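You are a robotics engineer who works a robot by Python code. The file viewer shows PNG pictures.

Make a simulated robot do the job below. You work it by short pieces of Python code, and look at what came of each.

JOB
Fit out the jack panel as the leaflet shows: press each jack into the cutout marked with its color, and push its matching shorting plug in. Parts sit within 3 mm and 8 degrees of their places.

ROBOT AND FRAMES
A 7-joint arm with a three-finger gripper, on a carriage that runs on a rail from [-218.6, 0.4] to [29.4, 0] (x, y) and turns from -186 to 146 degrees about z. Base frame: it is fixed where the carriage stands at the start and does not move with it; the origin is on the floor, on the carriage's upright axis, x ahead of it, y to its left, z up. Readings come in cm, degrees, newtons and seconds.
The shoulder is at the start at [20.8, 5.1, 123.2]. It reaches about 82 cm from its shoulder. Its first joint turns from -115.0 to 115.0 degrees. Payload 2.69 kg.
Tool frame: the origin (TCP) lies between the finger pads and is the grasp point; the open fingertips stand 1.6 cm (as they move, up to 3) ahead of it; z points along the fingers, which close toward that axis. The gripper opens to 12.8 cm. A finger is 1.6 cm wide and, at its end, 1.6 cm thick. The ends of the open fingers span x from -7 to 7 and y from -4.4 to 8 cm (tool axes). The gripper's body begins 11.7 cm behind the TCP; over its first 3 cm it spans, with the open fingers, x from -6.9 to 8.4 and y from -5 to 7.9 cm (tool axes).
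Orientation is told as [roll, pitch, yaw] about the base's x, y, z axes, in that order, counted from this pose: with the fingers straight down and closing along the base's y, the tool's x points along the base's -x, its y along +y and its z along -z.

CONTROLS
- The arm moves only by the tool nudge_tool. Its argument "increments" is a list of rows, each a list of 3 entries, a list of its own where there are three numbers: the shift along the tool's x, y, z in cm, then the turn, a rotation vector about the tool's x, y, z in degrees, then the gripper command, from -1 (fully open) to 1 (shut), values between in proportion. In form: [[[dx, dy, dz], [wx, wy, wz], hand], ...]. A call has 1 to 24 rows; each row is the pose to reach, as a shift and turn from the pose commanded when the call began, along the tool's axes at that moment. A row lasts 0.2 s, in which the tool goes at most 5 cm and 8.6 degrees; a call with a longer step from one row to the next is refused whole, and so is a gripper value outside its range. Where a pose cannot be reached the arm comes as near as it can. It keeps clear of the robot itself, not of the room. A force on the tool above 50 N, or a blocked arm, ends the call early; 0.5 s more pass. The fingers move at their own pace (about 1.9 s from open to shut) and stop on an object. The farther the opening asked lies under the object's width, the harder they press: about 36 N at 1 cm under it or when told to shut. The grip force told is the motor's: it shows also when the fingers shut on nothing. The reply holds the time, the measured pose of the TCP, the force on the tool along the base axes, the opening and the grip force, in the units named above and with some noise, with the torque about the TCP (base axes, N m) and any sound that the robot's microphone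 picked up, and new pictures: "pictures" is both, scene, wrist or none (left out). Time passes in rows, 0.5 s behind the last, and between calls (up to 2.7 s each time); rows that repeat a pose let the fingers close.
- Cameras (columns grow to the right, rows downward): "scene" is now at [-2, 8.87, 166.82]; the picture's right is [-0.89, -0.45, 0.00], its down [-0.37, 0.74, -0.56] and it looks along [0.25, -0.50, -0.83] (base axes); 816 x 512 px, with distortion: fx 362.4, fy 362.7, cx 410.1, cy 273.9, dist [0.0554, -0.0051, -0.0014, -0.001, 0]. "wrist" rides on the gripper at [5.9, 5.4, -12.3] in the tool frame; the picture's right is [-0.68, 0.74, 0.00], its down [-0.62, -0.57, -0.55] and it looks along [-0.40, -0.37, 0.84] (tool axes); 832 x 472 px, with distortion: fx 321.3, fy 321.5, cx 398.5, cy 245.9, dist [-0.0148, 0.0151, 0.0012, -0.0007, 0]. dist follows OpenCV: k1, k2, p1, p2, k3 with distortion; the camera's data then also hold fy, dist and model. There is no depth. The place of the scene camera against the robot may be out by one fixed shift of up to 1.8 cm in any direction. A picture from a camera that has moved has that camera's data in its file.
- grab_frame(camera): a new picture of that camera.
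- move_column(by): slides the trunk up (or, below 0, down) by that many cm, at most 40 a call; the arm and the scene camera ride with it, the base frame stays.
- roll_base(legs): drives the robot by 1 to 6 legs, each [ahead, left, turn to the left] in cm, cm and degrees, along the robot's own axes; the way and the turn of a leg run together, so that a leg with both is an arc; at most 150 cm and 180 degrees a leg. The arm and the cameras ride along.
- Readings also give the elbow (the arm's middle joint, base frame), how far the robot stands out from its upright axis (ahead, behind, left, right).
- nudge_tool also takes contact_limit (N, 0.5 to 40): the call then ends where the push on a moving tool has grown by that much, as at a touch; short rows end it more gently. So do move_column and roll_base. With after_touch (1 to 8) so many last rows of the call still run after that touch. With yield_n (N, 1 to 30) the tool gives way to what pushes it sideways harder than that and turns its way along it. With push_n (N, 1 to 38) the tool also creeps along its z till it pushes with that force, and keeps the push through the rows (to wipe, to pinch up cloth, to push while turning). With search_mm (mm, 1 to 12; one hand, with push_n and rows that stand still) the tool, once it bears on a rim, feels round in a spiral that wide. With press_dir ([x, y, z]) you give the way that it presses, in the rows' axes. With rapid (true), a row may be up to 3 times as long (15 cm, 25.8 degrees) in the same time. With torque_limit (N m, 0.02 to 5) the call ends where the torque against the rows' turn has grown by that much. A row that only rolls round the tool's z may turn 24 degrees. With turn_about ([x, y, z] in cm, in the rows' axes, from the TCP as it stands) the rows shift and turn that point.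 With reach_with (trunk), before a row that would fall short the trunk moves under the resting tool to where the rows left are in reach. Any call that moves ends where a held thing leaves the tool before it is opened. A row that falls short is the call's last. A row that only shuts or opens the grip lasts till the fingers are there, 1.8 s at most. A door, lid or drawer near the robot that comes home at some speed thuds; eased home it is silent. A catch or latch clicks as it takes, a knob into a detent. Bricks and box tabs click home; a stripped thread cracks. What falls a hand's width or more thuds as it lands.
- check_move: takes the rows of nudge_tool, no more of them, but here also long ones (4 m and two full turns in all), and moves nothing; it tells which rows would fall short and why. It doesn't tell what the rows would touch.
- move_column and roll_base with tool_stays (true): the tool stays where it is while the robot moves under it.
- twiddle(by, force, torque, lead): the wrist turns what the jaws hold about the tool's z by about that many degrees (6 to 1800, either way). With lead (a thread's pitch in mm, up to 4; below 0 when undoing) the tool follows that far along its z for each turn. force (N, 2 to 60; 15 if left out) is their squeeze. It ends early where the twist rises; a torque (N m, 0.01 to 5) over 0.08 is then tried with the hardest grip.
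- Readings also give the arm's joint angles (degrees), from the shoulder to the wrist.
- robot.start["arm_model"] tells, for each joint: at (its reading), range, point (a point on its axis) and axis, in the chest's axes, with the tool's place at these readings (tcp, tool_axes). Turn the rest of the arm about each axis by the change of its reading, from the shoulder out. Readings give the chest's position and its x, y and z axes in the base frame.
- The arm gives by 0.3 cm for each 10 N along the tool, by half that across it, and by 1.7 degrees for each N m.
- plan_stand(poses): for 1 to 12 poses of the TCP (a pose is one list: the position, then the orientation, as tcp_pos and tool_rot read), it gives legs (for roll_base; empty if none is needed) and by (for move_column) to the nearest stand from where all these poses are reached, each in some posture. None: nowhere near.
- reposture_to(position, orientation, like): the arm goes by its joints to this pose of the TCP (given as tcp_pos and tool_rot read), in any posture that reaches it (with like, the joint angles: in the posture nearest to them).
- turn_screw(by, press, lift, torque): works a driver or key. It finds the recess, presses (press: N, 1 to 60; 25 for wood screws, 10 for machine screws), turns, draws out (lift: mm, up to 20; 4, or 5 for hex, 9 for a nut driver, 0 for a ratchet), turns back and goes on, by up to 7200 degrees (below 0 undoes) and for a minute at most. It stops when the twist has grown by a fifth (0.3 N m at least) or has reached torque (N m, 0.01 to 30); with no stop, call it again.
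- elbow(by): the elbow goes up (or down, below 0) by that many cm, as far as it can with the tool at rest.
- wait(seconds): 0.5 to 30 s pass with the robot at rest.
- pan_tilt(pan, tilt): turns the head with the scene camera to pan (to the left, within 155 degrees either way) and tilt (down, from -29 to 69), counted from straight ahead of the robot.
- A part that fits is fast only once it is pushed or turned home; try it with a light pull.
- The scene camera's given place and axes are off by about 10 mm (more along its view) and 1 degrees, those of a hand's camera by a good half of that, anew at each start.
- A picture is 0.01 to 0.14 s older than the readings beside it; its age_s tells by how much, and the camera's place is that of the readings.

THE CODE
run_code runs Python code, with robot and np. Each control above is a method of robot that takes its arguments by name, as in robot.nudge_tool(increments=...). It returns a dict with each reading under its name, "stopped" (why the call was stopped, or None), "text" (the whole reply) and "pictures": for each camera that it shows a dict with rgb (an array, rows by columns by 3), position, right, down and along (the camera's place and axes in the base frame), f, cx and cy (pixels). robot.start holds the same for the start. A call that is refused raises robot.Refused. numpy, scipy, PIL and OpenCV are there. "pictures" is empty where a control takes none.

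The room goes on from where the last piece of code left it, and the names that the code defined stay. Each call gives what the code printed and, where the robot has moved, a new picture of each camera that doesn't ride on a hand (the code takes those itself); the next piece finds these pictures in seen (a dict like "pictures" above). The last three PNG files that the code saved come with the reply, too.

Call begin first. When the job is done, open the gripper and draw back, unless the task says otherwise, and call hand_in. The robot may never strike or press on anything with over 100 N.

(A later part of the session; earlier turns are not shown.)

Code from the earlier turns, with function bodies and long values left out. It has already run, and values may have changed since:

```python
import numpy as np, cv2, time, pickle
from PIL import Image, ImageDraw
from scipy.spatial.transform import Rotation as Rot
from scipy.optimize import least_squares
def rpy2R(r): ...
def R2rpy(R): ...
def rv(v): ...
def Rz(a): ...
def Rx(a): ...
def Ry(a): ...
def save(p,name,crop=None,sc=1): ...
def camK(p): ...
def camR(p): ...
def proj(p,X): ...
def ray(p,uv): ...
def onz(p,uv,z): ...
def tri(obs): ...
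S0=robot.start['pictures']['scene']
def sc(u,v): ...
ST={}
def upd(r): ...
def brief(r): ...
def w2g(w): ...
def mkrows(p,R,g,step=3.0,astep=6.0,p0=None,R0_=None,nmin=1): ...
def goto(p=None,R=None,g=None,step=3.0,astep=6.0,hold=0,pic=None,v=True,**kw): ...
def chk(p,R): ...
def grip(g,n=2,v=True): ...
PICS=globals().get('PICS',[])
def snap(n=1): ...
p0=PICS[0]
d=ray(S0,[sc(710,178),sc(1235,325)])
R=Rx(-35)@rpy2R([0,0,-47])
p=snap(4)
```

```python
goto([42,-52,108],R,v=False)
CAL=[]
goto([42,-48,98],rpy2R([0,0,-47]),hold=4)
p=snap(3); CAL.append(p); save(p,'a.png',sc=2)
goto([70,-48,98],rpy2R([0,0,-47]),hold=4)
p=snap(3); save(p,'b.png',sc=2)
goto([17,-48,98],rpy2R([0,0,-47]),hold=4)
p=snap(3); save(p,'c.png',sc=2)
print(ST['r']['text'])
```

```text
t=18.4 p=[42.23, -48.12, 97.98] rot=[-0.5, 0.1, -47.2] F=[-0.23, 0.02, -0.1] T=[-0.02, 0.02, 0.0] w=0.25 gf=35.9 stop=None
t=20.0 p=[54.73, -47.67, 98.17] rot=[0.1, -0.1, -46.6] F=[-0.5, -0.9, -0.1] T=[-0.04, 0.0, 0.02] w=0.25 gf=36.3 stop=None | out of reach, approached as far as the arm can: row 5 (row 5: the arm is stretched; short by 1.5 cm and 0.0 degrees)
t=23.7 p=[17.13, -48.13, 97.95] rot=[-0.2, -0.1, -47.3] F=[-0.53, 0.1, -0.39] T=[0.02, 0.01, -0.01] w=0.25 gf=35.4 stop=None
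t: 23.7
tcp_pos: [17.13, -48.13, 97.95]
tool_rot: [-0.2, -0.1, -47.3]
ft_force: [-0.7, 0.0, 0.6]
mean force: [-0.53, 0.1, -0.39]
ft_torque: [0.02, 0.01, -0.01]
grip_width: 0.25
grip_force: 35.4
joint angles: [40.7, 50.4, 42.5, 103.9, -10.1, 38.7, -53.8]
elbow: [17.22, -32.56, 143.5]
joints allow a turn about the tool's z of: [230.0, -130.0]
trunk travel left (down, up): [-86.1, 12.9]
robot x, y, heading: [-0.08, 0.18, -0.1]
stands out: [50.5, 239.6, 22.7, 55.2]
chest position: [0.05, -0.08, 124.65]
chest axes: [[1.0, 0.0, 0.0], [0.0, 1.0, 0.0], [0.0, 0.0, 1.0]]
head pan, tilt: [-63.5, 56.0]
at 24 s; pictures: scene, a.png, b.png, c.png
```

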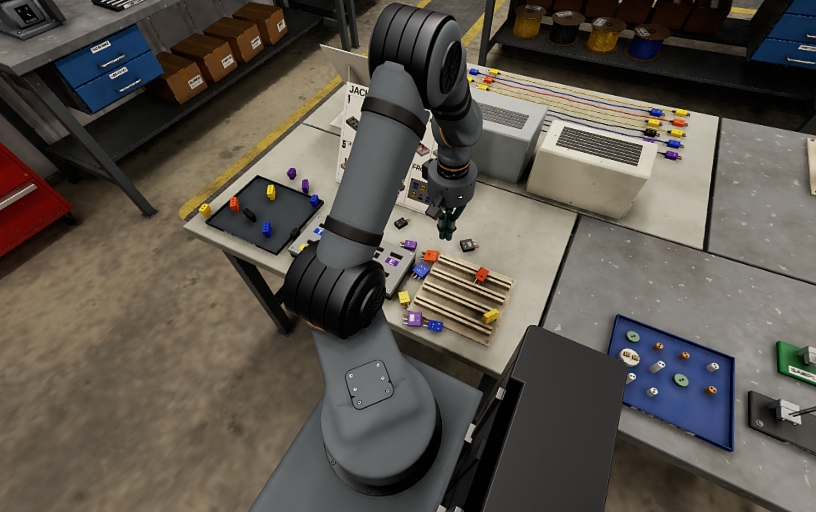

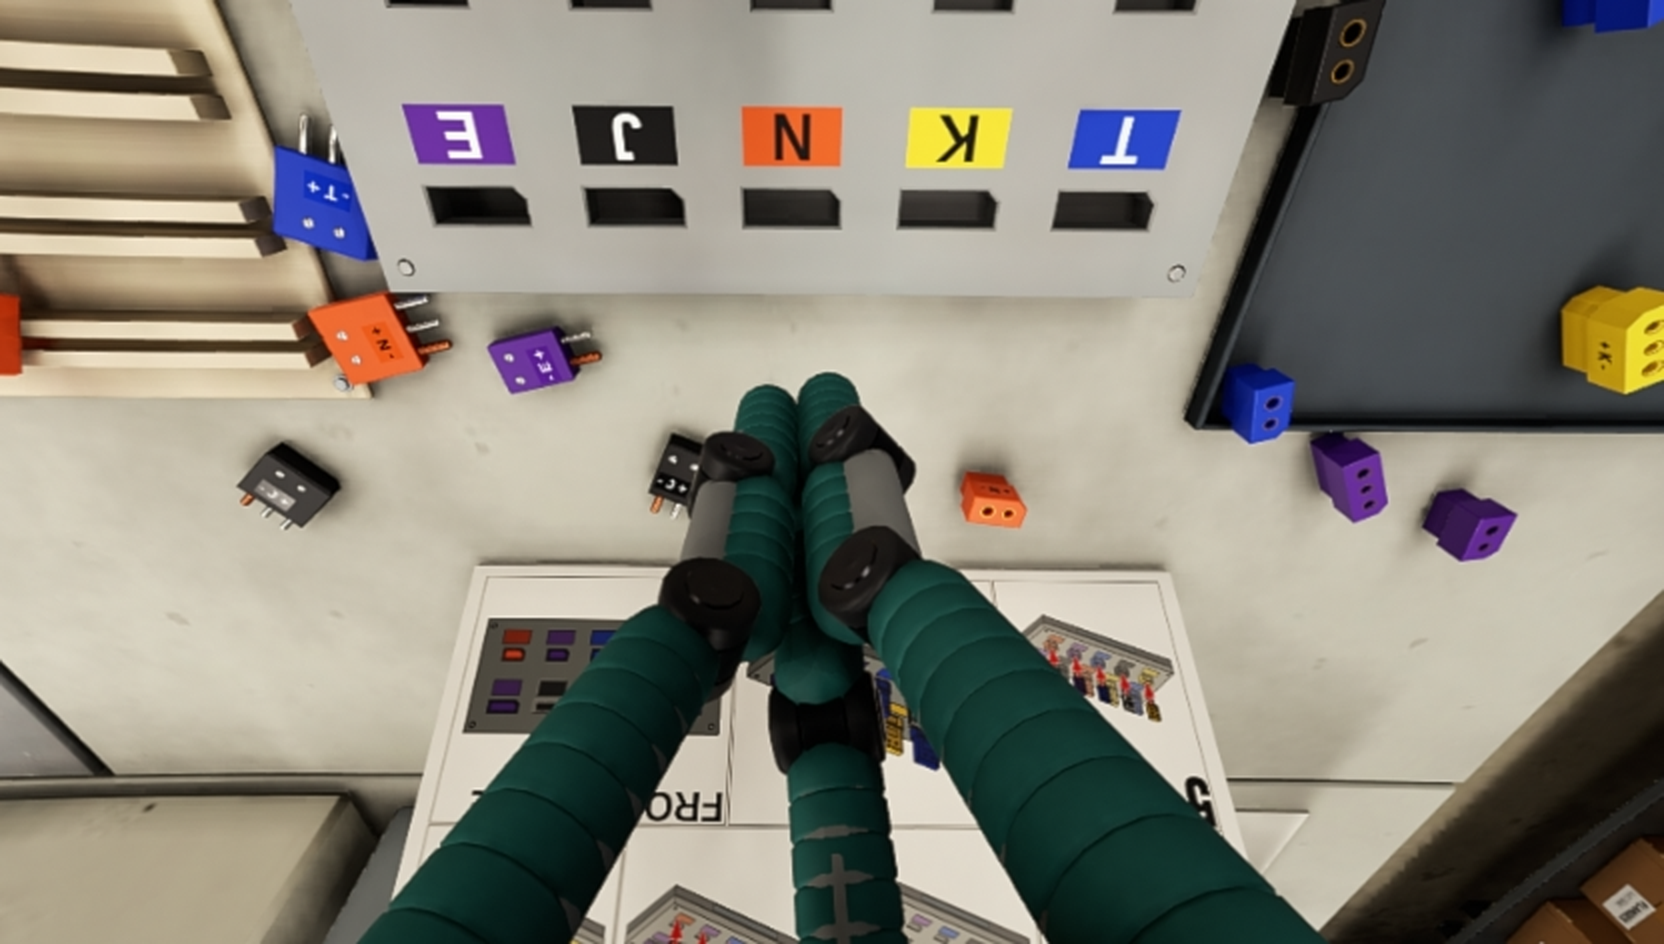

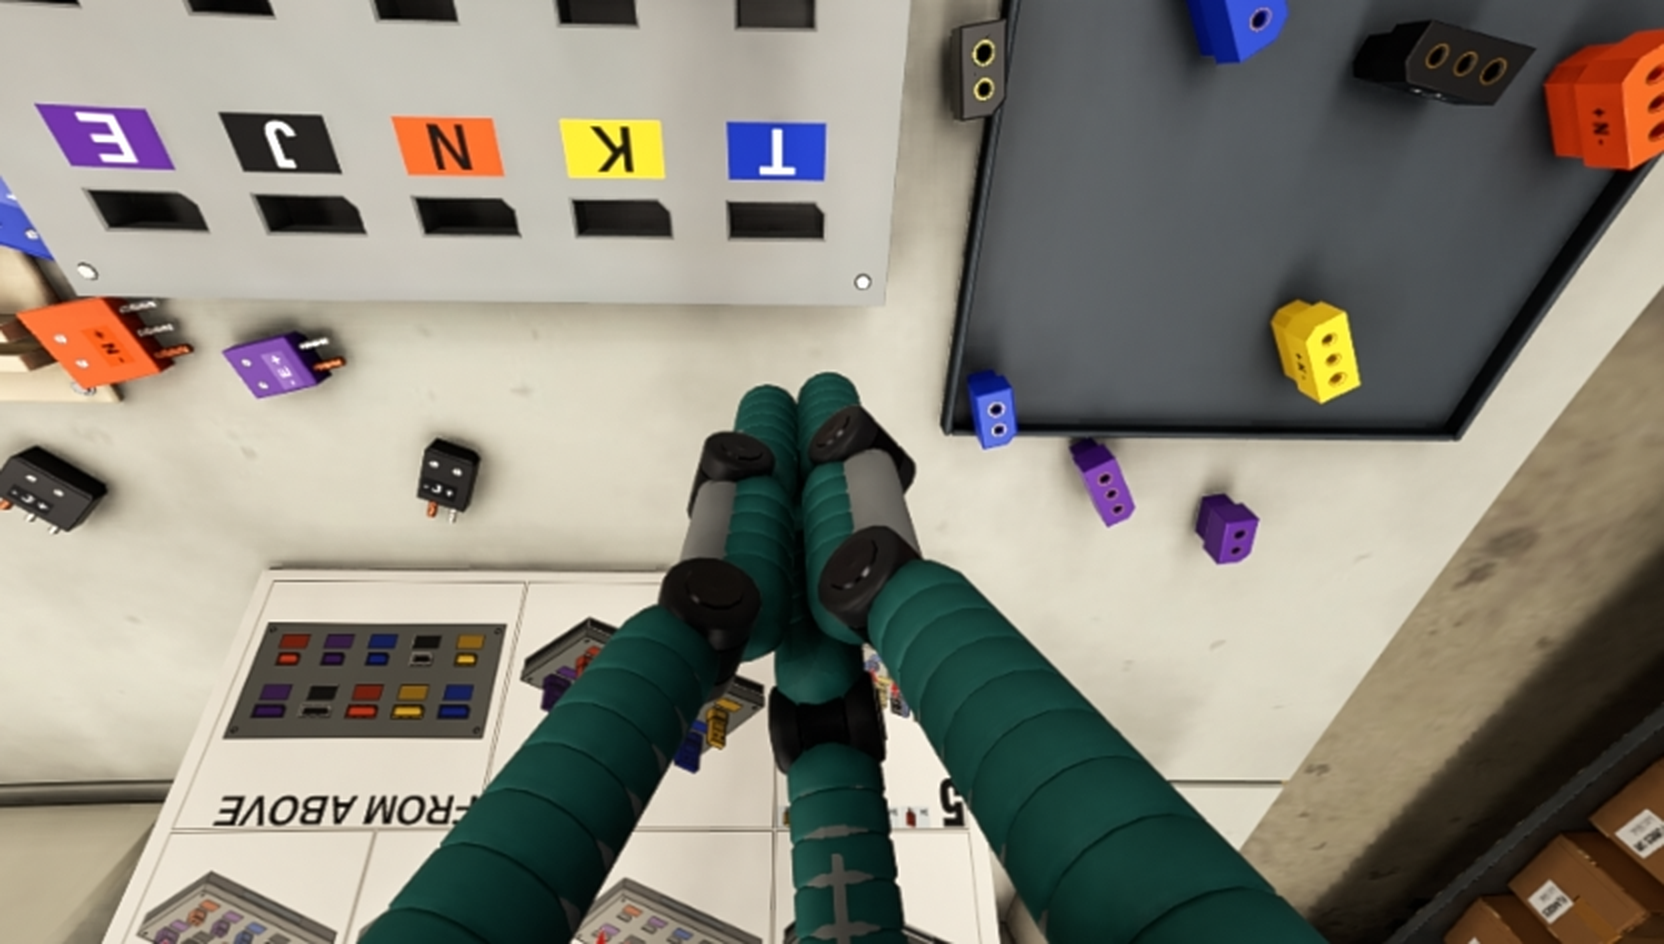

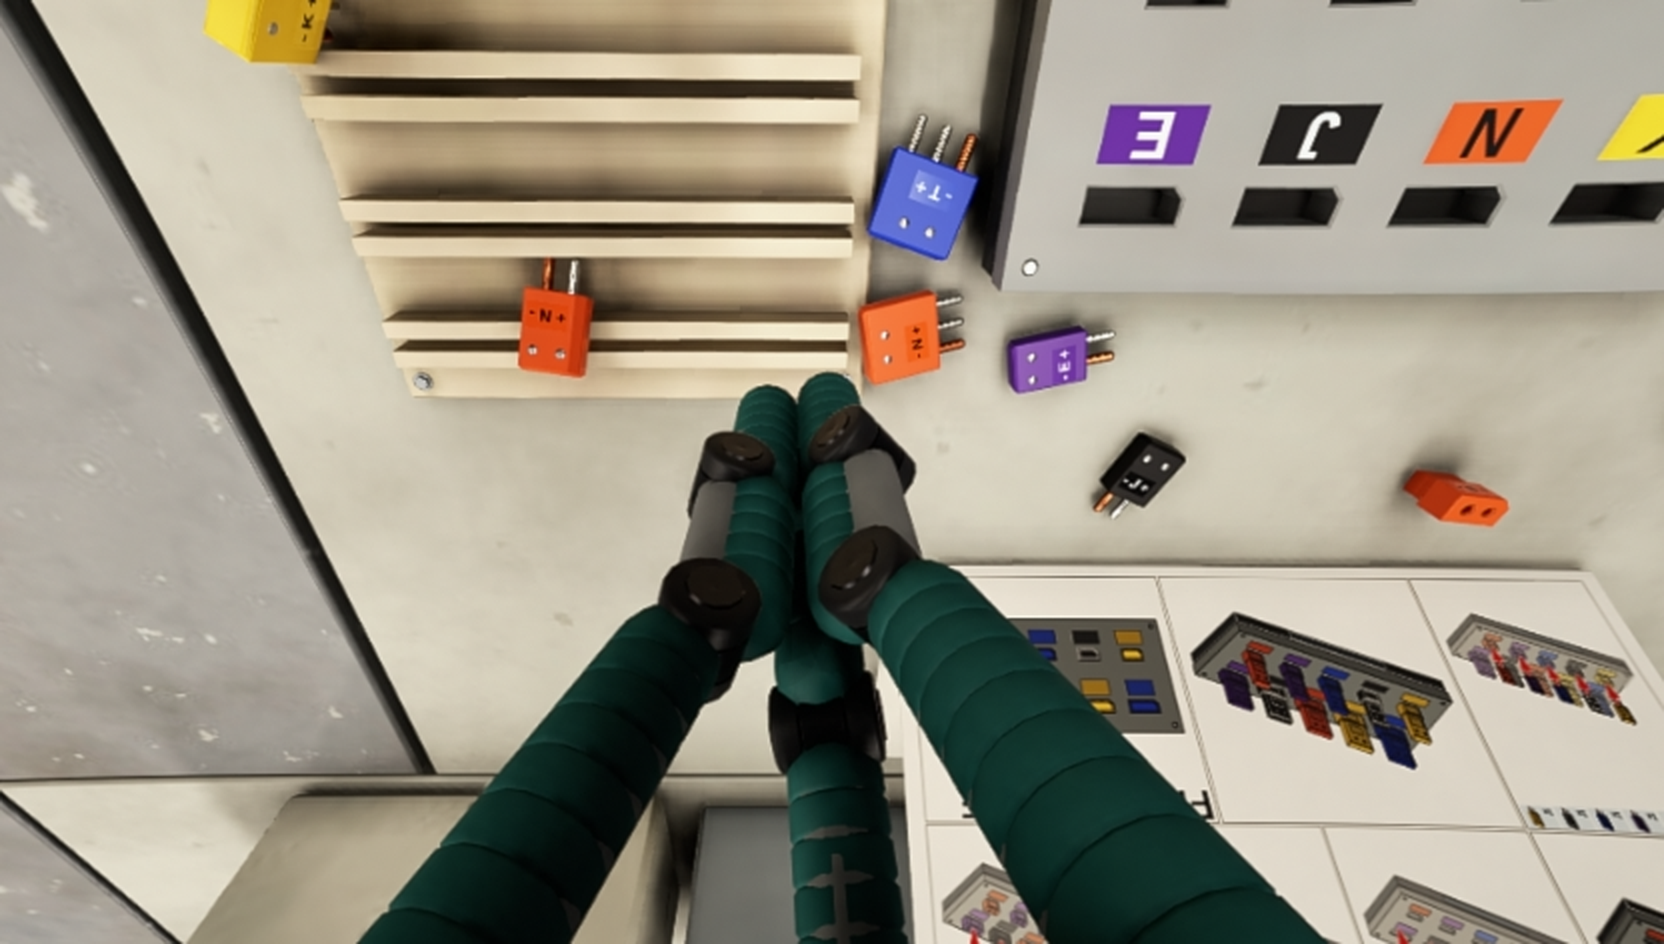

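```python
goto([20,-42,105],v=False)
r=upd(robot.roll_base(legs=[[28.5,0,0]])); print(r['text'])
for P in ([92,-33,84],[84,-37,84],[78,-62,84],[42,-38,86],[3,-38,85],[15,-56,83]):
    print(P,chk(P,rpy2R([0,0,-47])))
```

```text
t: 27.3
tcp_pos: [48.09, -42.2, 104.88]
tool_rot: [-0.3, -0.1, -47.5]
ft_force: [1.4, 0.6, 0.6]
ft_torque: [0.02, 0.07, 0.02]
grip_width: 0.25
grip_force: 36.3
joint angles: [34.6, 53.6, 25.9, 115.4, -11.8, 44.6, -52.5]
elbow: [47.64, -24.45, 148.96]
trunk travel left (down, up): [-86.3, 12.7]
robot x, y, heading: [28.64, 0.15, -0.2]
stands out: [27.2, 267.9, 22.7, 49.1]
chest position: [28.42, -0.01, 124.6]
chest axes: [[1.0, -0.004, -0.0006], [0.004, 1.0, 0.0], [0.0006, 0.0, 1.0]]
head pan, tilt: [-63.5, 56.0]
[92, -33, 84] every row is in reach
[84, -37, 84] every row is in reach
[78, -62, 84] would fall short: row 3 (row 3: the arm can't take that pose from this posture; short by 9.9 cm and 0.0 degrees; no clear posture reaches the last pose from here; it does with the tool turned by [-22.0, -20.0, 0.0] degrees about the base axes; with reach_with the robot looks for a place from which the rows are in reach)
[42, -38, 86] every row is in reach
[3, -38, 85] every row is in reach
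[15, -56, 83] every row is in reach
at 27 s; pictures: scene
```

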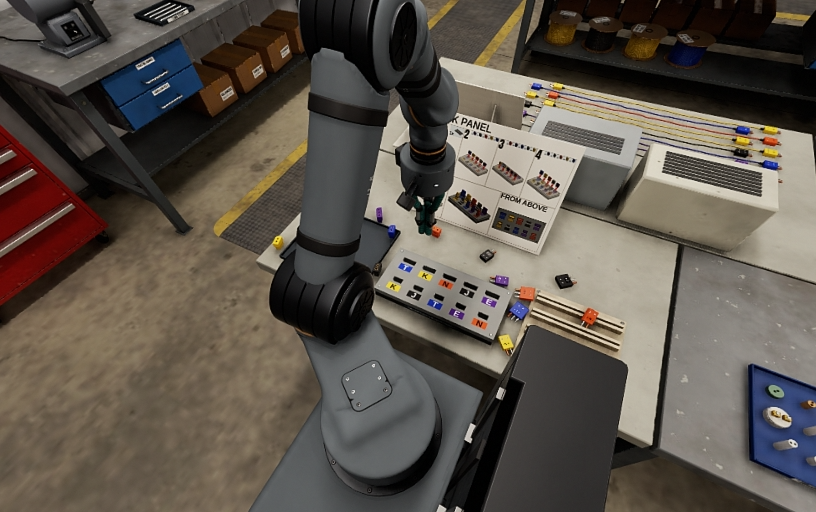

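```python
p0=PICS[0]
J=dict(blue3=(1091,191),black3=(1202,225),orange3=(1300,243),yellow3=(1143,370),purple3=(1018,444),yellow2=(1449,152),black2=(954,224),blue2=(951,402),purple2=(1090,473))
for k,v in J.items(): print(k,onz(p0,np.array(v)/1.8,83.2)[0])
Pl=dict(blue2=(190,78),purple3=(275,62),yellow2=(385,147),yellow3=(25,205),blue3=(420,290),orange3=(435,362),orange2=(226,362),purple2=(530,373),black3=(378,445))
for k,v in Pl.items(): print(k,onz(p0,np.array(v)/1.8,81)[0])
print(robot.plan_stand(poses=[[75.5,-58.5,84,0,0,-47],[92,-34,84,0,0,-47],[42,-38,86,0,0,-47]])['text'])
r=upd(robot.pan_tilt(pan=100,tilt=65))
save(r['pictures']['scene'],'a.png')
r=upd(robot.pan_tilt(pan=-63,tilt=62))
```

```text
blue3 [ 69.833 -37.045  83.2  ]
black3 [ 78.223 -39.174  83.2  ]
orange3 [ 85.502 -40.374  83.2  ]
yellow3 [ 78.753 -50.182  83.2  ]
purple3 [ 70.87  -57.284  83.2  ]
yellow2 [ 91.233 -34.923  83.2  ]
black2 [ 61.168 -39.233  83.2  ]
blue2 [ 64.145 -53.211  83.2  ]
purple2 [ 78.206 -60.317  83.2  ]
blue2 [ 11.466 -31.279  81.   ]
purple3 [ 17.11 -30.32  81.  ]
yellow2 [ 22.453 -35.004  81.   ]
yellow3 [ -3.491 -39.101  81.   ]
blue3 [ 22.096 -44.862  81.   ]
orange3 [ 21.669 -50.938  81.   ]
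orange2 [  4.472 -51.024  81.   ]
purple2 [ 29.351 -51.911  81.   ]
black3 [ 14.366 -59.202  81.   ]
legs: None
by: None
at 33 s; pictures: scene, a.png
```

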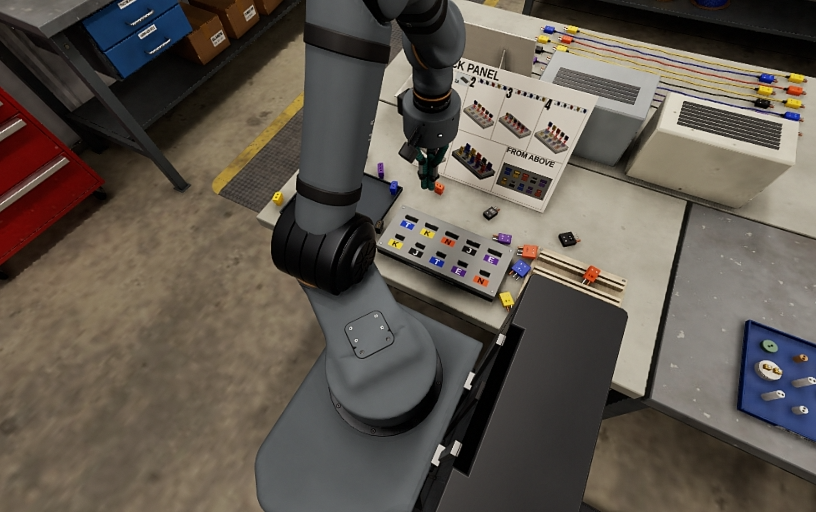

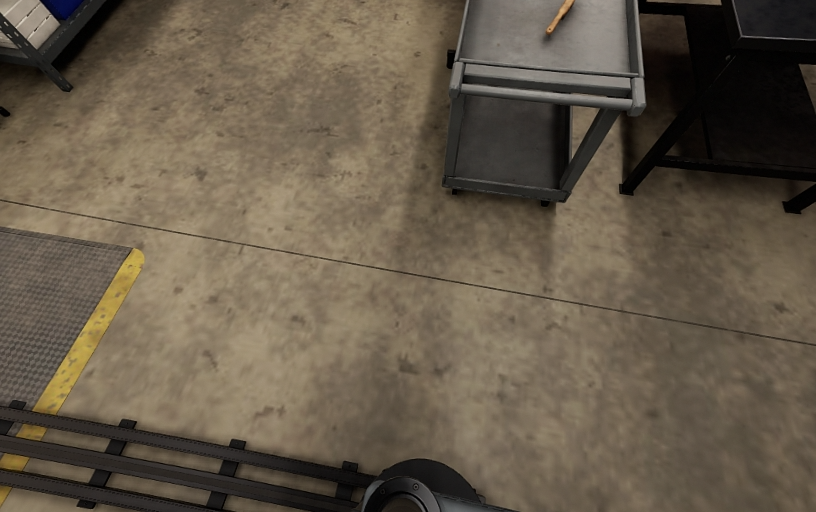

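```python
goto([55,-30,108],v=False)
r=upd(robot.roll_base(legs=[[0.8,0,0],[0,0,-55]])); print(r['text'])
r=upd(robot.pan_tilt(pan=-20,tilt=62))
for P in ([92,-34,84],[71,-57.3,84],[78.7,-50.2,84],[78.2,-60.3,84],[42,-38,86],[-3,-39,85],[15,-59,83]):
    print(P,chk(P,rpy2R([0,0,-47])))
```

```text
t: 37.9
tcp_pos: [19.71, -38.94, 107.95]
tool_rot: [-0.3, -0.2, -102.6]
ft_force: [0.2, 0.5, 0.0]
ft_torque: [-0.02, 0.02, 0.03]
grip_width: 0.25
grip_force: 36.1
joint angles: [19.0, 57.4, 9.6, 132.8, -11.5, 43.4, -40.2]
elbow: [31.3, -26.11, 152.34]
trunk travel left (down, up): [-86.3, 12.7]
robot x, y, heading: [29.08, -0.14, -55.6]
stands out: [34.0, 163.1, 24.4, 227.7]
chest position: [29.07, -0.05, 124.53]
chest axes: [[0.5685, -0.8227, 0.0], [0.8227, 0.5685, -0.0002], [0.0002, 0.0001, 1.0]]
head pan, tilt: [-63.0, 61.9]
[92, -34, 84] every row is in reach
[71, -57.3, 84] every row is in reach
[78.7, -50.2, 84] every row is in reach
[78.2, -60.3, 84] would fall short: row 4 (row 4: the arm can't take that pose from this posture; short by 5.9 cm and 4.0 degrees; no clear posture reaches the last pose from here; it does with the tool turned by [-11.0, -10.0, 0.0] degrees about the base axes; with reach_with the robot looks for a place from which the rows are in reach)
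[42, -38, 86] every row is in reach
[-3, -39, 85] every row is in reach
[15, -59, 83] every row is in reach
at 39 s; pictures: scene
```

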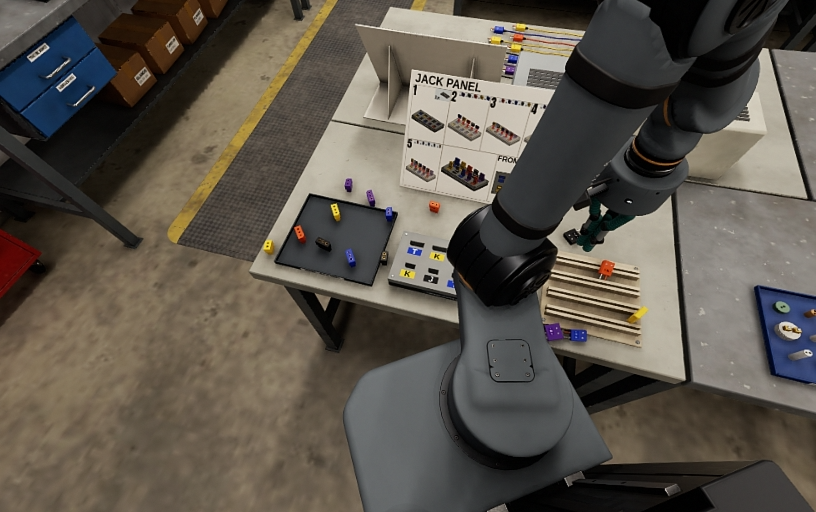

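```python
CAL=[]
def view(P,yaw,tilt=(0,0),g=None,n=2):
    R=rv([tilt[0],tilt[1],0])@rpy2R([0,0,yaw])
    r=goto(P,R,g=g,hold=5,v=False)
    if r['stopped'] or 'reach' in r['text']: print(brief(r))
    r=upd(robot.wait(seconds=0.5))
    return snap(n)
for P,yaw,t in [([42,-41,100],-102,(0,0)),([42,-41,98],-150,(0,0)),([42,-41,98],-195,(0,0)),([42,-41,93],-137,(0,0)),([42,-41,95],-80,(0,0)),([42,-40,96],-47,(0,0)),([42,-42,92],-47,(15,0)),([34,-39,92],-47,(0,0)),([50,-39,92],-47,(0,0)),([42,-41,97],0,(0,0)),([42,-41,95],43,(0,0)),([42,-41,97],43,(0,20)),([42,-41,97],0,(-15,-10))]:
    p=view(P,yaw,t,g=-1); CAL.append(p); print(yaw,ST['r']['joint angles'],ST['p'])
W=np.vstack([np.hstack([cv2.resize(CAL[i*4+j]['rgb'],(416,236),interpolation=cv2.INTER_AREA) for j in range(4)]) for i in range(3)])
save(W,'a.png')
```

```text
-102 [-15.5, 55.7, 24.9, 136.3, -5.6, 21.9, 1.0] [ 42.13 -40.93  99.99]
-150 [-21.4, 63.4, 30.0, 133.2, -5.0, 19.2, 47.7] [ 42.09 -41.17  98.08]
-195 [-25.7, 69.0, 31.3, 130.4, -5.2, 21.1, 90.8] [ 41.98 -40.93  97.98]
-137 [-20.7, 63.0, 39.6, 133.4, -0.9, 8.0, 36.3] [ 42.03 -41.02  93.05]
-80 [-13.4, 53.2, 34.4, 137.9, -1.0, 9.2, -18.7] [ 41.99 -40.96  94.91]
-47 [-18.8, 60.6, 32.4, 137.7, -3.0, 11.3, -52.6] [ 41.97 -39.91  96.02]
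-47 [-9.3, 46.3, 47.8, 116.9, -10.7, 35.2, -52.5] [ 41.89 -42.14  91.99]
-47 [-9.1, 66.5, 40.2, 139.8, -5.5, 0.2, -60.8] [ 33.7  -39.06  92.05]
-47 [-21.5, 45.9, 41.7, 137.8, 5.7, 0.3, -38.7] [ 50.05 -38.83  92.09]
0 [-14.4, 54.1, 31.7, 136.9, -2.5, 13.5, -99.3] [ 42.05 -41.16  96.96]
43 [-17.0, 57.0, 36.1, 136.5, -4.9, 8.1, -137.3] [ 42.2  -41.08  94.95]
43 [-41.2, 69.5, 40.0, 120.8, -52.5, 32.9, -94.4] [ 42.   -40.87  97.  ]
0 [-62.9, 116.7, 40.1, 118.8, 49.8, 19.7, -166.6] [ 41.92 -41.    97.05]
at 79 s; pictures: scene, a.png
```

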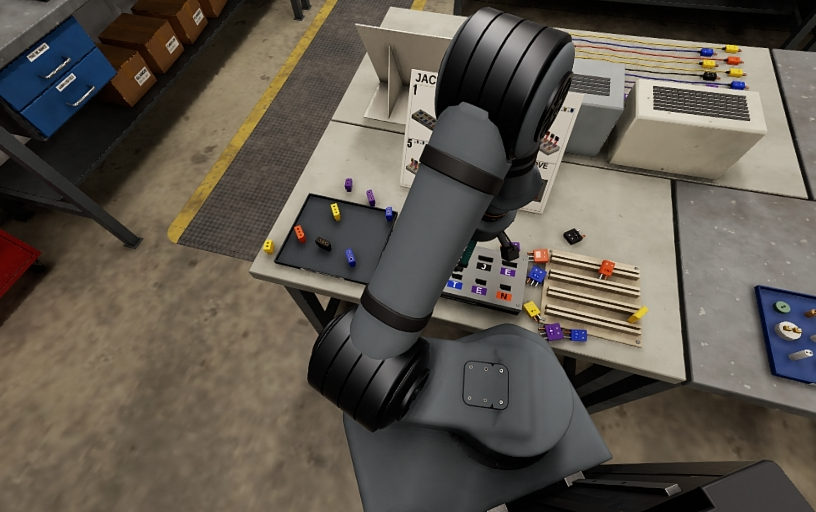

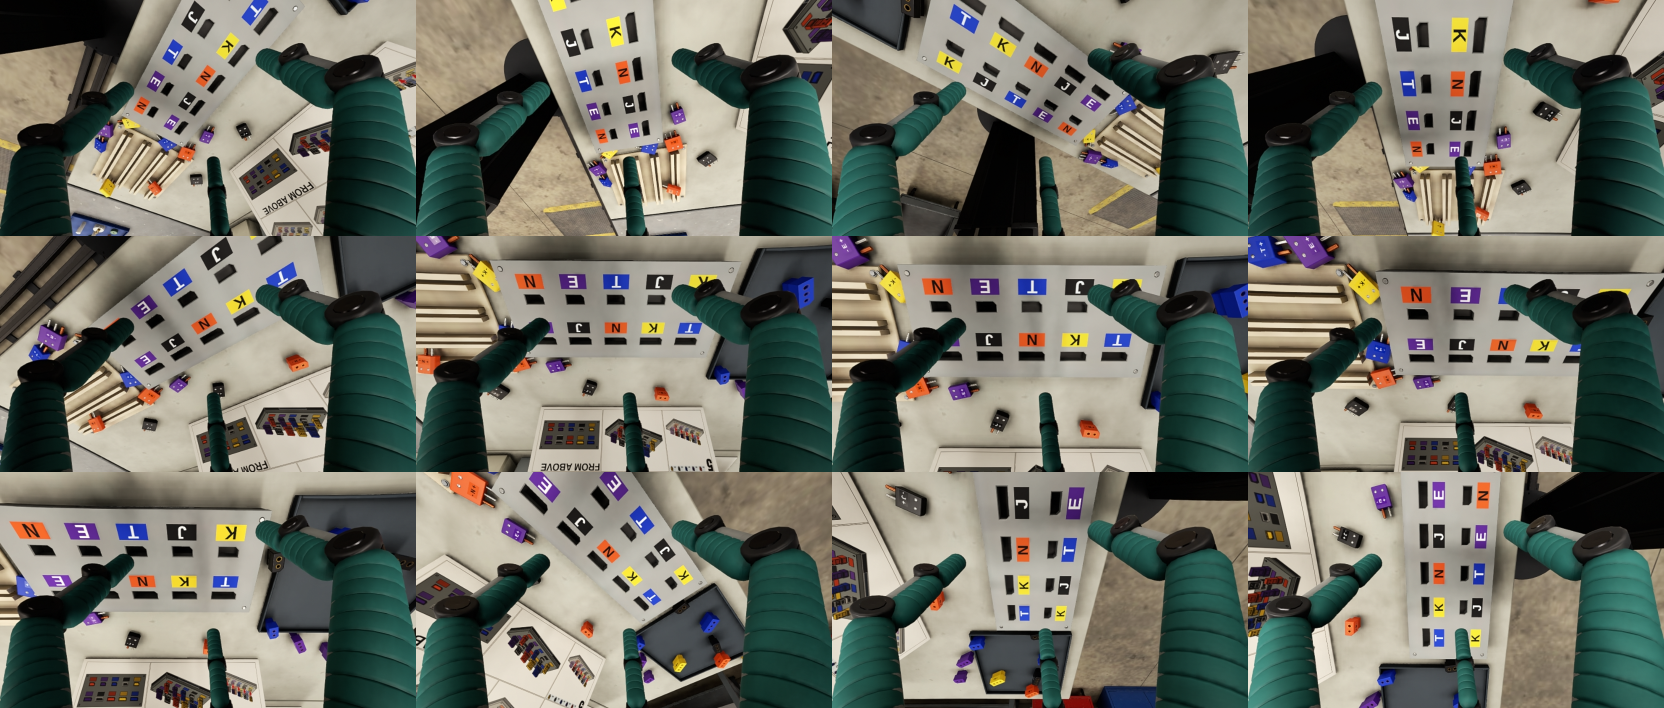

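```python
def ortho(p,x0,x1,y0,y1,z,res=0.02):
    xs=np.arange(x0,x1,res); ys=np.arange(y1,y0,-res)
    X,Y=np.meshgrid(xs,ys); uv=proj(p,np.c_[X.ravel(),Y.ravel(),np.full(X.size,z)]).astype(np.float32)
    return cv2.remap(p['rgb'],uv[:,0].reshape(X.shape),uv[:,1].reshape(X.shape),cv2.INTER_CUBIC)
def grid(im,x0,y1,res,st=1):
    im=Image.fromarray(im); d=ImageDraw.Draw(im)
    for x in np.arange(np.ceil(x0/st)*st,x0+im.width*res,st):
        u=(x-x0)/res; d.line([u,0,u,8],fill=(255,0,255)); d.text((u+2,8),f'{x:g}',fill=(255,0,255))
    for y in np.arange(np.floor(y1/st)*st,y1-im.height*res,-st):
        v=(y1-y)/res; d.line([0,v,8,v],fill=(255,0,255)); d.text((10,v-5),f'{y:g}',fill=(255,0,255))
    return np.array(im)
a=grid(ortho(CAL[6],24,60,-50,-32,83.5,0.025),24,-32,0.025)
b=grid(ortho(CAL[11],24,60,-50,-32,83.5,0.025),24,-32,0.025)
save(np.vstack([a,b]),'a.png')
for p in CAL[:13]:
    Rc=camR(p); print(p['tR'].T@(p['position']-p['tp']), Rot.from_matrix(p['tR'].T@Rc).as_rotvec(degrees=True))
```

```text
[  5.931   5.238 -12.22 ] [-16.822 -38.303 127.855]
[  5.711   5.283 -12.49 ] [-16.891 -38.051 128.082]
[  5.8     5.499 -12.4  ] [-16.906 -38.217 128.017]
[  5.706   5.331 -12.421] [-16.644 -38.134 128.133]
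[  5.865   5.33  -12.421] [-16.729 -38.322 128.229]
[  5.841   5.244 -12.3  ] [-16.49  -38.319 127.915]
[  6.011   5.472 -12.39 ] [-16.802 -38.205 128.001]
[  6.018   5.447 -12.401] [-16.849 -38.359 128.042]
[  5.954   5.433 -12.22 ] [-16.987 -38.32  128.006]
[  5.807   5.506 -12.262] [-16.772 -38.374 127.947]
[  5.849   5.428 -12.439] [-16.839 -38.177 127.959]
[  5.939   5.506 -12.349] [-16.728 -38.186 127.993]
[  5.89    5.451 -12.303] [-16.807 -38.29  128.056]
at 79 s; pictures: a.png
```

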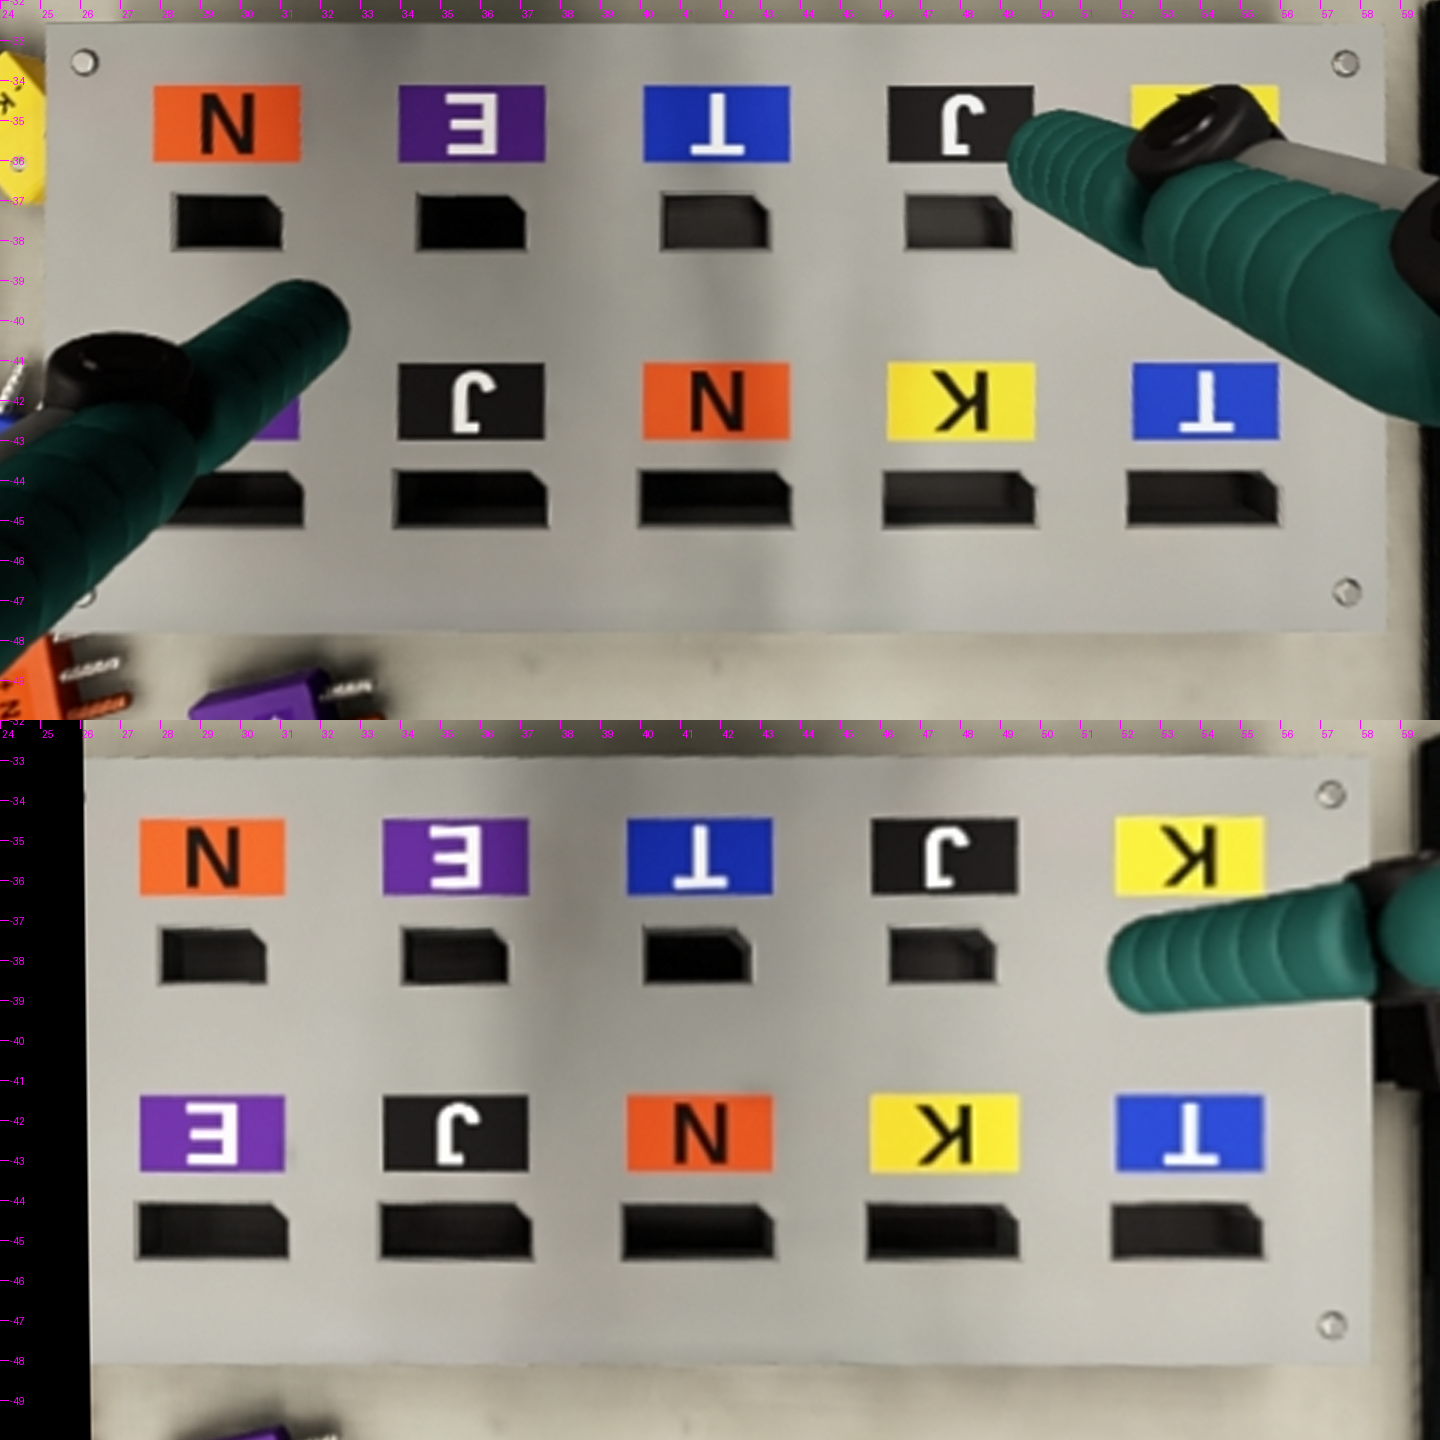

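```python
lib=r'''
from scipy.ndimage import map_coordinates, gaussian_filter
def withpose(p,pos,Rc):
    q=dict(p); q['position']=np.array(pos); q['right'],q['down'],q['along']=Rc[:,0],Rc[:,1],Rc[:,2]; return q
def perturb(p,x,c=None):
    dR=rv(x[3:6]); c=p['position'] if c is None else c
    return withpose(p,c+dR@(p['position']-c)+x[:3],dR@camR(p))
def samp(im,uv):
    sh=uv.shape[:-1]; u=uv.reshape(-1,2)
    return np.stack([map_coordinates(im[...,c],[u[:,1],u[:,0]],order=1,mode='nearest') for c in range(im.shape[2])],-1).reshape(*sh,-1)
def fmask(rgb):
    a=rgb.astype(float); m=(a[...,1]>a[...,0]*1.35+3)&(a[...,1]>a[...,2]*0.9)
    m=cv2.morphologyEx(m.astype(np.uint8),cv2.MORPH_OPEN,np.ones((3,3)))
    return cv2.dilate(m,np.ones((7,7)))>0
def findedge(p,X,T,rng,prior=None):
    im=p.get('f32')
    if im is None: im=p['rgb'].astype(np.float32)
    uv=proj(p,X); t=proj(p,X+0.01*T)-uv; t/=np.linalg.norm(t,axis=1)[:,None]+1e-12; n=np.c_[-t[:,1],t[:,0]]
    s=np.arange(-rng-1.5,rng+1.51,0.25)
    pr=sum(samp(im,uv[:,None]+s[None,:,None]*n[:,None]+k*t[:,None]) for k in (-1,0,1))/3
    pr=gaussian_filter(pr,(0,2,0)); g=np.linalg.norm(pr[:,2:]-pr[:,:-2],axis=2)*2; s=s[1:-1]
    gg=g.copy(); gg[:,np.abs(s)>rng]=0
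    if prior: gg=gg*np.exp(-0.5*(s/prior)**2)
    loc=np.zeros_like(g,bool); loc[:,1:-1]=(g[:,1:-1]>=g[:,2:])&(g[:,1:-1]>=g[:,:-2]); gg=gg*loc
    i=np.clip(gg.argmax(1),1,len(s)-2); a=np.arange(len(i)); g0,g1,g2=g[a,i-1],g[a,i],g[a,i+1]
    off=s[i]+0.25*np.clip(0.5*(g0-g2)/(g0-2*g1+g2-1e-9),-1,1)
    e=uv+off[:,None]*n; H,W=im.shape[:2]
    ok=(e[:,0]>3)&(e[:,0]<W-4)&(e[:,1]>3)&(e[:,1]<H-4)&(gg.max(1)>0)&(((X-p['position'])@p['along'])>2)
    return e,n,g1*ok
def labelpts(G,n=7):
    x0,y0,z,th,px,py,w,h=G; X=[];T=[];L=[]
    for j in range(2):
        for i in range(5):
            c=np.array([(i-2)*px,(0.5-j)*py,0])
            for s in np.linspace(-.8,.8,n):
                for sg in (-1,1):
                    X.append(c+[s*w/2,sg*h/2,0]);T.append([1,0,0]); L.append(j*5+i)
            for s in np.linspace(-.65,.65,4):
                for sg in (-1,1):
                    X.append(c+[sg*w/2,s*h/2,0]);T.append([0,1,0]); L.append(j*5+i)
    R=Rz(th); return np.array(X)@R.T+[x0,y0,z],np.array(T,float)@R.T,np.array(L)
def outer_ok(p,e):
    m=fmask(p['rgb']); return ~m[np.clip(e[:,1].round().astype(int),0,471),np.clip(e[:,0].round().astype(int),0,831)]
def coarse(p,G):
    res=0.05; o=ortho(p,24,60,-50,-32,G[2],res).astype(float)
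    sat=((o.max(2)-o.min(2))>60).astype(np.float32); sat[fmask(o.astype(np.uint8))]=0
    t=np.zeros_like(sat)
    for j in range(2):
        for i in range(5):
            cx=G[0]+(i-2)*G[4]; cy=G[1]+(0.5-j)*G[5]
            t[int((-32-cy-G[7]/2)/res):int((-32-cy+G[7]/2)/res),int((cx-24-G[6]/2)/res):int((cx-24+G[6]/2)/res)]=1
    m=cv2.matchTemplate(sat,t[24:-24,24:-24],cv2.TM_CCORR); i,j=np.unravel_index(m.argmax(),m.shape)
    return np.array([(j-24)*res,-(i-24)*res,0])
def pnp(p,G,init=True):
    X,T,L=labelpts(G); q=p
    if init: q=perturb(p,np.r_[-coarse(p,G),0,0,0])
    for rng in (3,2,1.5):
        e,n,g=findedge(q,X,T,rng); ok=(g>25)&outer_ok(p,e)
        f=lambda x:((proj(perturb(q,x),X[ok])-e[ok])*n[ok]).sum(1)
        s=least_squares(f,np.zeros(6),loss='cauchy',f_scale=0.3); q=perturb(q,s.x)
    ok[ok]=np.abs(s.fun)<0.6
    return q,(ok,e,n),np.median(np.abs(s.fun))
def ortho(p,x0,x1,y0,y1,z,res=0.02):
    xs=np.arange(x0,x1,res); ys=np.arange(y1,y0,-res)
    X,Y=np.meshgrid(xs,ys); uv=proj(p,np.c_[X.ravel(),Y.ravel(),np.full(X.size,z)]).astype(np.float32)
    return cv2.remap(p['rgb'],uv[:,0].reshape(X.shape),uv[:,1].reshape(X.shape),cv2.INTER_CUBIC)
'''
open('lib3.py','w').write(lib); exec(lib)
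G=np.array([41.7,-38.7,83.5,0,6.11,6.92,3.67,1.9])
OBS=[]
for p in CAL:
    q,o,m=pnp(p,G); OBS.append(o); Rc=camR(p)
    print(o[0].sum(),round(m,3),Rc.T@(q['position']-p['position']),Rot.from_matrix(Rc.T@camR(q)).as_rotvec(degrees=True))
```

```text
187 0.096 [-0.226  0.364 -0.102] [0.297 0.123 0.019]
181 0.103 [-0.445  0.403  0.099] [ 0.326  0.15  -0.007]
217 0.102 [-0.201  0.62   0.153] [0.463 0.258 0.16 ]
174 0.121 [-0.522  0.348  0.162] [0.154 0.458 0.029]
178 0.129 [-0.315  0.274 -0.013] [ 0.537  0.177 -0.098]
191 0.126 [-0.307  0.242 -0.085] [0.655 0.24  0.165]
181 0.158 [-0.263  0.277  0.126] [0.389 0.145 0.035]
161 0.102 [-0.302  0.232 -0.048] [0.516 0.13  0.038]
195 0.152 [-0.061  0.169 -0.013] [0.391 0.113 0.034]
189 0.114 [-0.167  0.172 -0.124] [0.322 0.214 0.156]
176 0.119 [ 0.222  0.091 -0.044] [ 0.189  0.006 -0.14 ]
217 0.116 [0.164 0.395 0.05 ] [ 0.368 -0.003  0.015]
128 0.108 [-0.235  0.115 -0.23 ] [0.19  0.495 0.14 ]
at 79 s; pictures: none, as the robot has not moved
```

```python
def corr(p,h):
    Rc=camR(p); return withpose(p,p['position']+Rc@h[:3],Rc@rv(h[3:6]))
CT=np.mean([p['tR'].T@(p['position']-p['tp']) for p in CAL],0); CR=Rot.from_matrix([p['tR'].T@camR(p) for p in CAL]).mean().as_matrix()
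print(CT)
def viatcp(p): return withpose(p,p['tp']+p['tR']@CT,p['tR']@CR)
for name,fn in (('cam',lambda p:p),('tcp',viatcp)):
    def f(x):
        X,T,L=labelpts(x[6:14]); out=[]
        for p,(ok,e,n) in zip(CAL,OBS):
            out.append(((proj(corr(fn(p),x[:6]),X[ok])-e[ok])*n[ok]).sum(1))
        return np.concatenate(out)
    s=least_squares(f,np.r_[np.zeros(6),G],loss='soft_l1',f_scale=0.5)
    print(name,s.x,np.sqrt(np.mean(s.fun**2)))
    for p in CAL:
        pc=corr(fn(p),s.x[:6]); q,o,m=pnp(pc,s.x[6:14],False)
        dR=camR(q)@camR(pc).T; tp=q['position']+dR@(p['tp']-pc['position'])
        print('  ',round(m,3),tp-p['tp'],Rot.from_matrix(dR).as_rotvec(degrees=True))
    if name=='cam': HE=s.x[:6].copy(); G1=s.x[6:14].copy()
```

```text
[  5.871   5.398 -12.355]
cam [ -0.245   0.682  -0.056   0.618   0.378   0.056  41.794 -38.943  84.05    0.06    6.027   6.828   3.598   1.894] 0.7226227798148008
   0.084 [ 0.135 -0.092  0.077] [-0.052  0.305 -0.047]
   0.091 [ 0.111  0.02  -0.062] [ 0.367  0.177 -0.022]
   0.083 [-0.025 -0.091 -0.018] [ 0.304  0.056 -0.089]
   0.07 [ 0.038  0.029 -0.05 ] [-0.003  0.421  0.112]
   0.071 [ 0.099  0.058 -0.029] [-0.136  0.276  0.072]
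   0.071 [-0.004  0.101 -0.005] [-0.15   0.045 -0.094]
   0.082 [ 0.018  0.017 -0.035] [-0.23   0.224  0.012]
   0.094 [0.085 0.016 0.016] [-0.252  0.217 -0.042]
   0.096 [ 0.087  0.029 -0.014] [-0.28   0.187 -0.047]
   0.087 [-0.09   0.024  0.025] [-0.284 -0.122 -0.116]
   0.097 [-0.179  0.124 -0.054] [-0.282 -0.345  0.04 ]
   0.073 [-0.065  0.086  0.006] [-0.35  -0.274  0.002]
   0.086 [-0.066 -0.005  0.007] [-0.225 -0.281  0.071]
tcp [ -0.168   0.308   0.138   0.114   0.29    0.114  41.891 -38.97   83.784  -0.023   6.021   6.828   3.594   1.892] 0.8306946045082036
   0.077 [-0.043 -0.046 -0.028] [ 0.154 -0.089  0.111]
   0.088 [-0.068  0.04   0.078] [ 0.1   -0.433 -0.001]
   0.08 [-0.058 -0.113  0.038] [-0.096 -0.106 -0.053]
   0.075 [-0.11   0.012  0.022] [ 0.028 -0.267  0.032]
   0.061 [-0.002 -0.01   0.057] [ 0.184 -0.034 -0.136]
   0.067 [-0.102 -0.125 -0.047] [ 0.289  0.277 -0.045]
   0.071 [ 0.026 -0.031  0.022] [0.277 0.137 0.028]
   0.085 [0.074 0.03  0.096] [ 0.095  0.176 -0.079]
   0.103 [ 0.119 -0.041 -0.111] [ 0.064  0.015 -0.011]
   0.082 [ 0.119 -0.015 -0.036] [-0.056  0.213 -0.068]
   0.09 [0.015 0.097 0.048] [-0.174  0.23   0.133]
   0.078 [ 0.092  0.03  -0.   ] [-0.268  0.303  0.04 ]
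   0.074 [ 0.015 -0.012 -0.011] [0.069 0.077 0.008]
at 79 s; pictures: none, as the robot has not moved
```

```python
G=G1.copy(); 
# refine panel shape with free poses
Q=[pnp(corr(p,HE),G,False) for p in CAL]
def f(x):
    g=G.copy(); g[5:8]=x[:3]; X,T,L=labelpts(g)
    return np.concatenate([((proj(perturb(q,x[3+6*i:9+6*i]),X[o[0]])-o[1][o[0]])*o[2][o[0]]).sum(1) for i,(q,o,m) in enumerate(Q)])
s=least_squares(f,np.r_[G[5:8],np.zeros(6*len(Q))],loss='soft_l1',f_scale=0.2); G[5:8]=s.x[:3]; print(G,np.std(s.fun))
QQ=[perturb(q,s.x[3+6*i:9+6*i]) for i,(q,o,m) in enumerate(Q)]
c0=G[:3].copy()
def poseres(x,fn):
    out=[]
    for p,q in zip(CAL,QQ):
        Rw=rv(x[9:12]); pos=c0+x[6:9]+Rw@(q['position']-c0)*x[12]; Rq=Rw@camR(q)
        pc=corr(fn(p),x[:6]); dR=Rq@camR(pc).T; tp=pos+dR@(p['tp']-pc['position'])
        out.append(np.r_[tp-p['tp'],Rot.from_matrix(dR).as_rotvec(degrees=True)])
    return np.array(out)
for name,fn in (('cam',lambda p:p),('tcp',viatcp)):
    s=least_squares(lambda x:(poseres(x,fn)/[.1,.1,.1,.15,.15,.15]).ravel(),np.r_[np.zeros(12),1])
    print(name,s.x); print(np.sqrt(np.diag(np.linalg.inv(s.jac.T@s.jac)))); print(poseres(s.x,fn).std(0)); 
    if name=='cam': xc=s.x.copy(); print(poseres(s.x,fn))
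    else: xt=s.x.copy()
for i in range(4):
    r=upd(robot.wait(seconds=1)); p=snap(); print(r['tcp_pos'],r['tool_rot'],p['position'],p['along'])
```

```text
[ 41.794 -38.943  84.05    0.06    6.027   6.832   3.597   1.893] 0.12601768133901506
cam [-0.119  0.554 -0.086  0.325  0.06   0.245  0.019  0.002  0.05   0.005  0.009 -0.307  0.998]
[0.046 0.105 0.196 0.046 0.136 0.214 0.034 0.034 0.206 0.046 0.046 0.248 0.007]
[0.048 0.06  0.038 0.076 0.06  0.07 ]
[[ 0.053 -0.086  0.084 -0.034 -0.042 -0.021]
 [ 0.053  0.077 -0.053  0.178 -0.09   0.002]
 [-0.017 -0.014 -0.017  0.031  0.041 -0.066]
 [-0.029  0.076 -0.031 -0.145  0.112  0.135]
 [ 0.03   0.036 -0.016 -0.029 -0.017  0.098]
 [-0.032  0.046  0.005  0.08  -0.098 -0.072]
 [-0.023 -0.038 -0.036  0.045 -0.003 -0.027]
 [ 0.08  -0.006  0.035  0.008  0.082 -0.024]
 [ 0.045 -0.082  0.003 -0.017  0.029 -0.018]
 [-0.055 -0.05   0.033  0.013  0.003 -0.089]
 [-0.091  0.076 -0.041 -0.082 -0.01   0.062]
 [ 0.013  0.04  -0.013 -0.061  0.04  -0.047]
 [-0.027 -0.075  0.044  0.002 -0.055  0.1  ]]
tcp [-0.079  0.437  0.136  0.342  0.072  0.231  0.112 -0.026 -0.195  0.043  0.001 -0.289  0.997]
[0.046 0.105 0.196 0.046 0.136 0.214 0.034 0.035 0.206 0.046 0.046 0.248 0.007]
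[0.054 0.061 0.056 0.068 0.09  0.072]
[41.92, -41.0, 97.05] [-15.0, -9.4, 1.5] [ 34.18 -32.75 106.42] [ 0.53  -0.562 -0.636]
[41.92, -41.0, 97.05] [-15.0, -9.4, 1.5] [ 34.18 -32.75 106.42] [ 0.53  -0.562 -0.636]
[41.92, -41.0, 97.05] [-15.0, -9.4, 1.5] [ 34.18 -32.75 106.42] [ 0.53  -0.562 -0.636]
[41.92, -41.0, 97.05] [-15.0, -9.4, 1.5] [ 34.18 -32.75 106.42] [ 0.53  -0.562 -0.636]
at 83 s; pictures: scene
```

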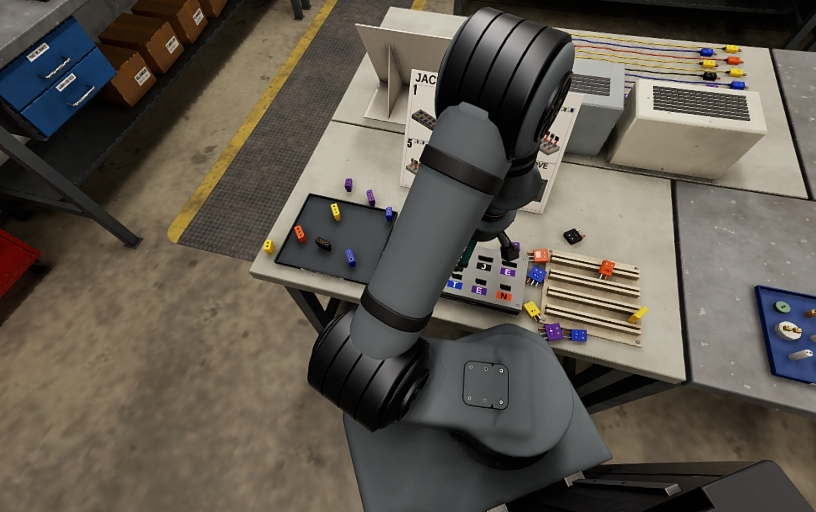

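```python
k=6.0/G[4]
def both(x):
    x1=np.r_[x[:12],k]; a=poseres(x1,lambda p:p); 
    x2=np.r_[x[:12],k]; b=poseres(x2,viatcp)
    return np.r_[a,b]/[.055,.055,.055,.07,.07,.07]
CT0,CR0=CT.copy(),CR.copy()
s=least_squares(lambda x:both(x).ravel(),np.zeros(12)); print(s.x,np.std(s.fun))
CTc=CT0+CR0@s.x[:3]; CRc=CR0@rv(s.x[3:6]); print(CTc,CRc)
G=np.array([*(c0+s.x[6:9]),G[3]+s.x[11],6.0,6.8,3.58,1.885]); print(G)
lib=r'''
def est(p):
    # best pose from both readings; adds true-ish tool pose ep,eR
    Rt=camR(p)@CR0.T; pt=p['position']-Rt@CT0
    eR=Rot.from_matrix([Rt,p['tR']]).mean().as_matrix(); ep=(pt+p['tp'])/2
    q=withpose(p,ep+eR@CTc,eR@CRc); return q
def toolof(q):
    R=camR(q)@CRc.T; return q['position']-R@CTc,R
def intool(p): return withpose(p,CTc,CRc)
def shot(n=2): return est(snap(n))
'''
open('lib4.py','w').write(lib); exec(lib)
goto([42,-36,100],rpy2R([0,0,-47]),v=False)
goto([42,-40,92],hold=2)
FP=[]
for w in (8,6,5,4,3,2,1.2):
    grip(w2g(w),3,v=False); upd(robot.wait(seconds=0.5)); FP.append(shot(3)); print(w,FP[-1]['w'])
W=np.vstack([np.hstack([FP[i*3+j]['rgb'][100:400,230:570] for j in range(3)]) for i in range(2)])
save(W,'a.png',sc=1.6)
```

```text
[-0.094  0.493  0.059  0.334  0.048  0.267  0.067 -0.016 -0.05   0.024  0.005 -0.332] 1.0768856317115905
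[  5.607   5.028 -12.576] [[-0.679 -0.615 -0.401]
 [ 0.734 -0.571 -0.367]
 [-0.003 -0.544  0.839]]
[ 41.861 -38.959  84.     -0.272   6.      6.8     3.58    1.885]
t=86.2 p=[41.89, -39.91, 92.03] rot=[0.1, 0.0, -46.9] F=[0.1, -0.65, -0.59] T=[-0.01, 0.01, 0.03] w=12.82 gf=0.0 stop=None
8 8.02
6 5.97
5 5.0
4 4.0
3 3.02
2 1.99
1.2 1.21
at 97 s; pictures: scene, a.png
```

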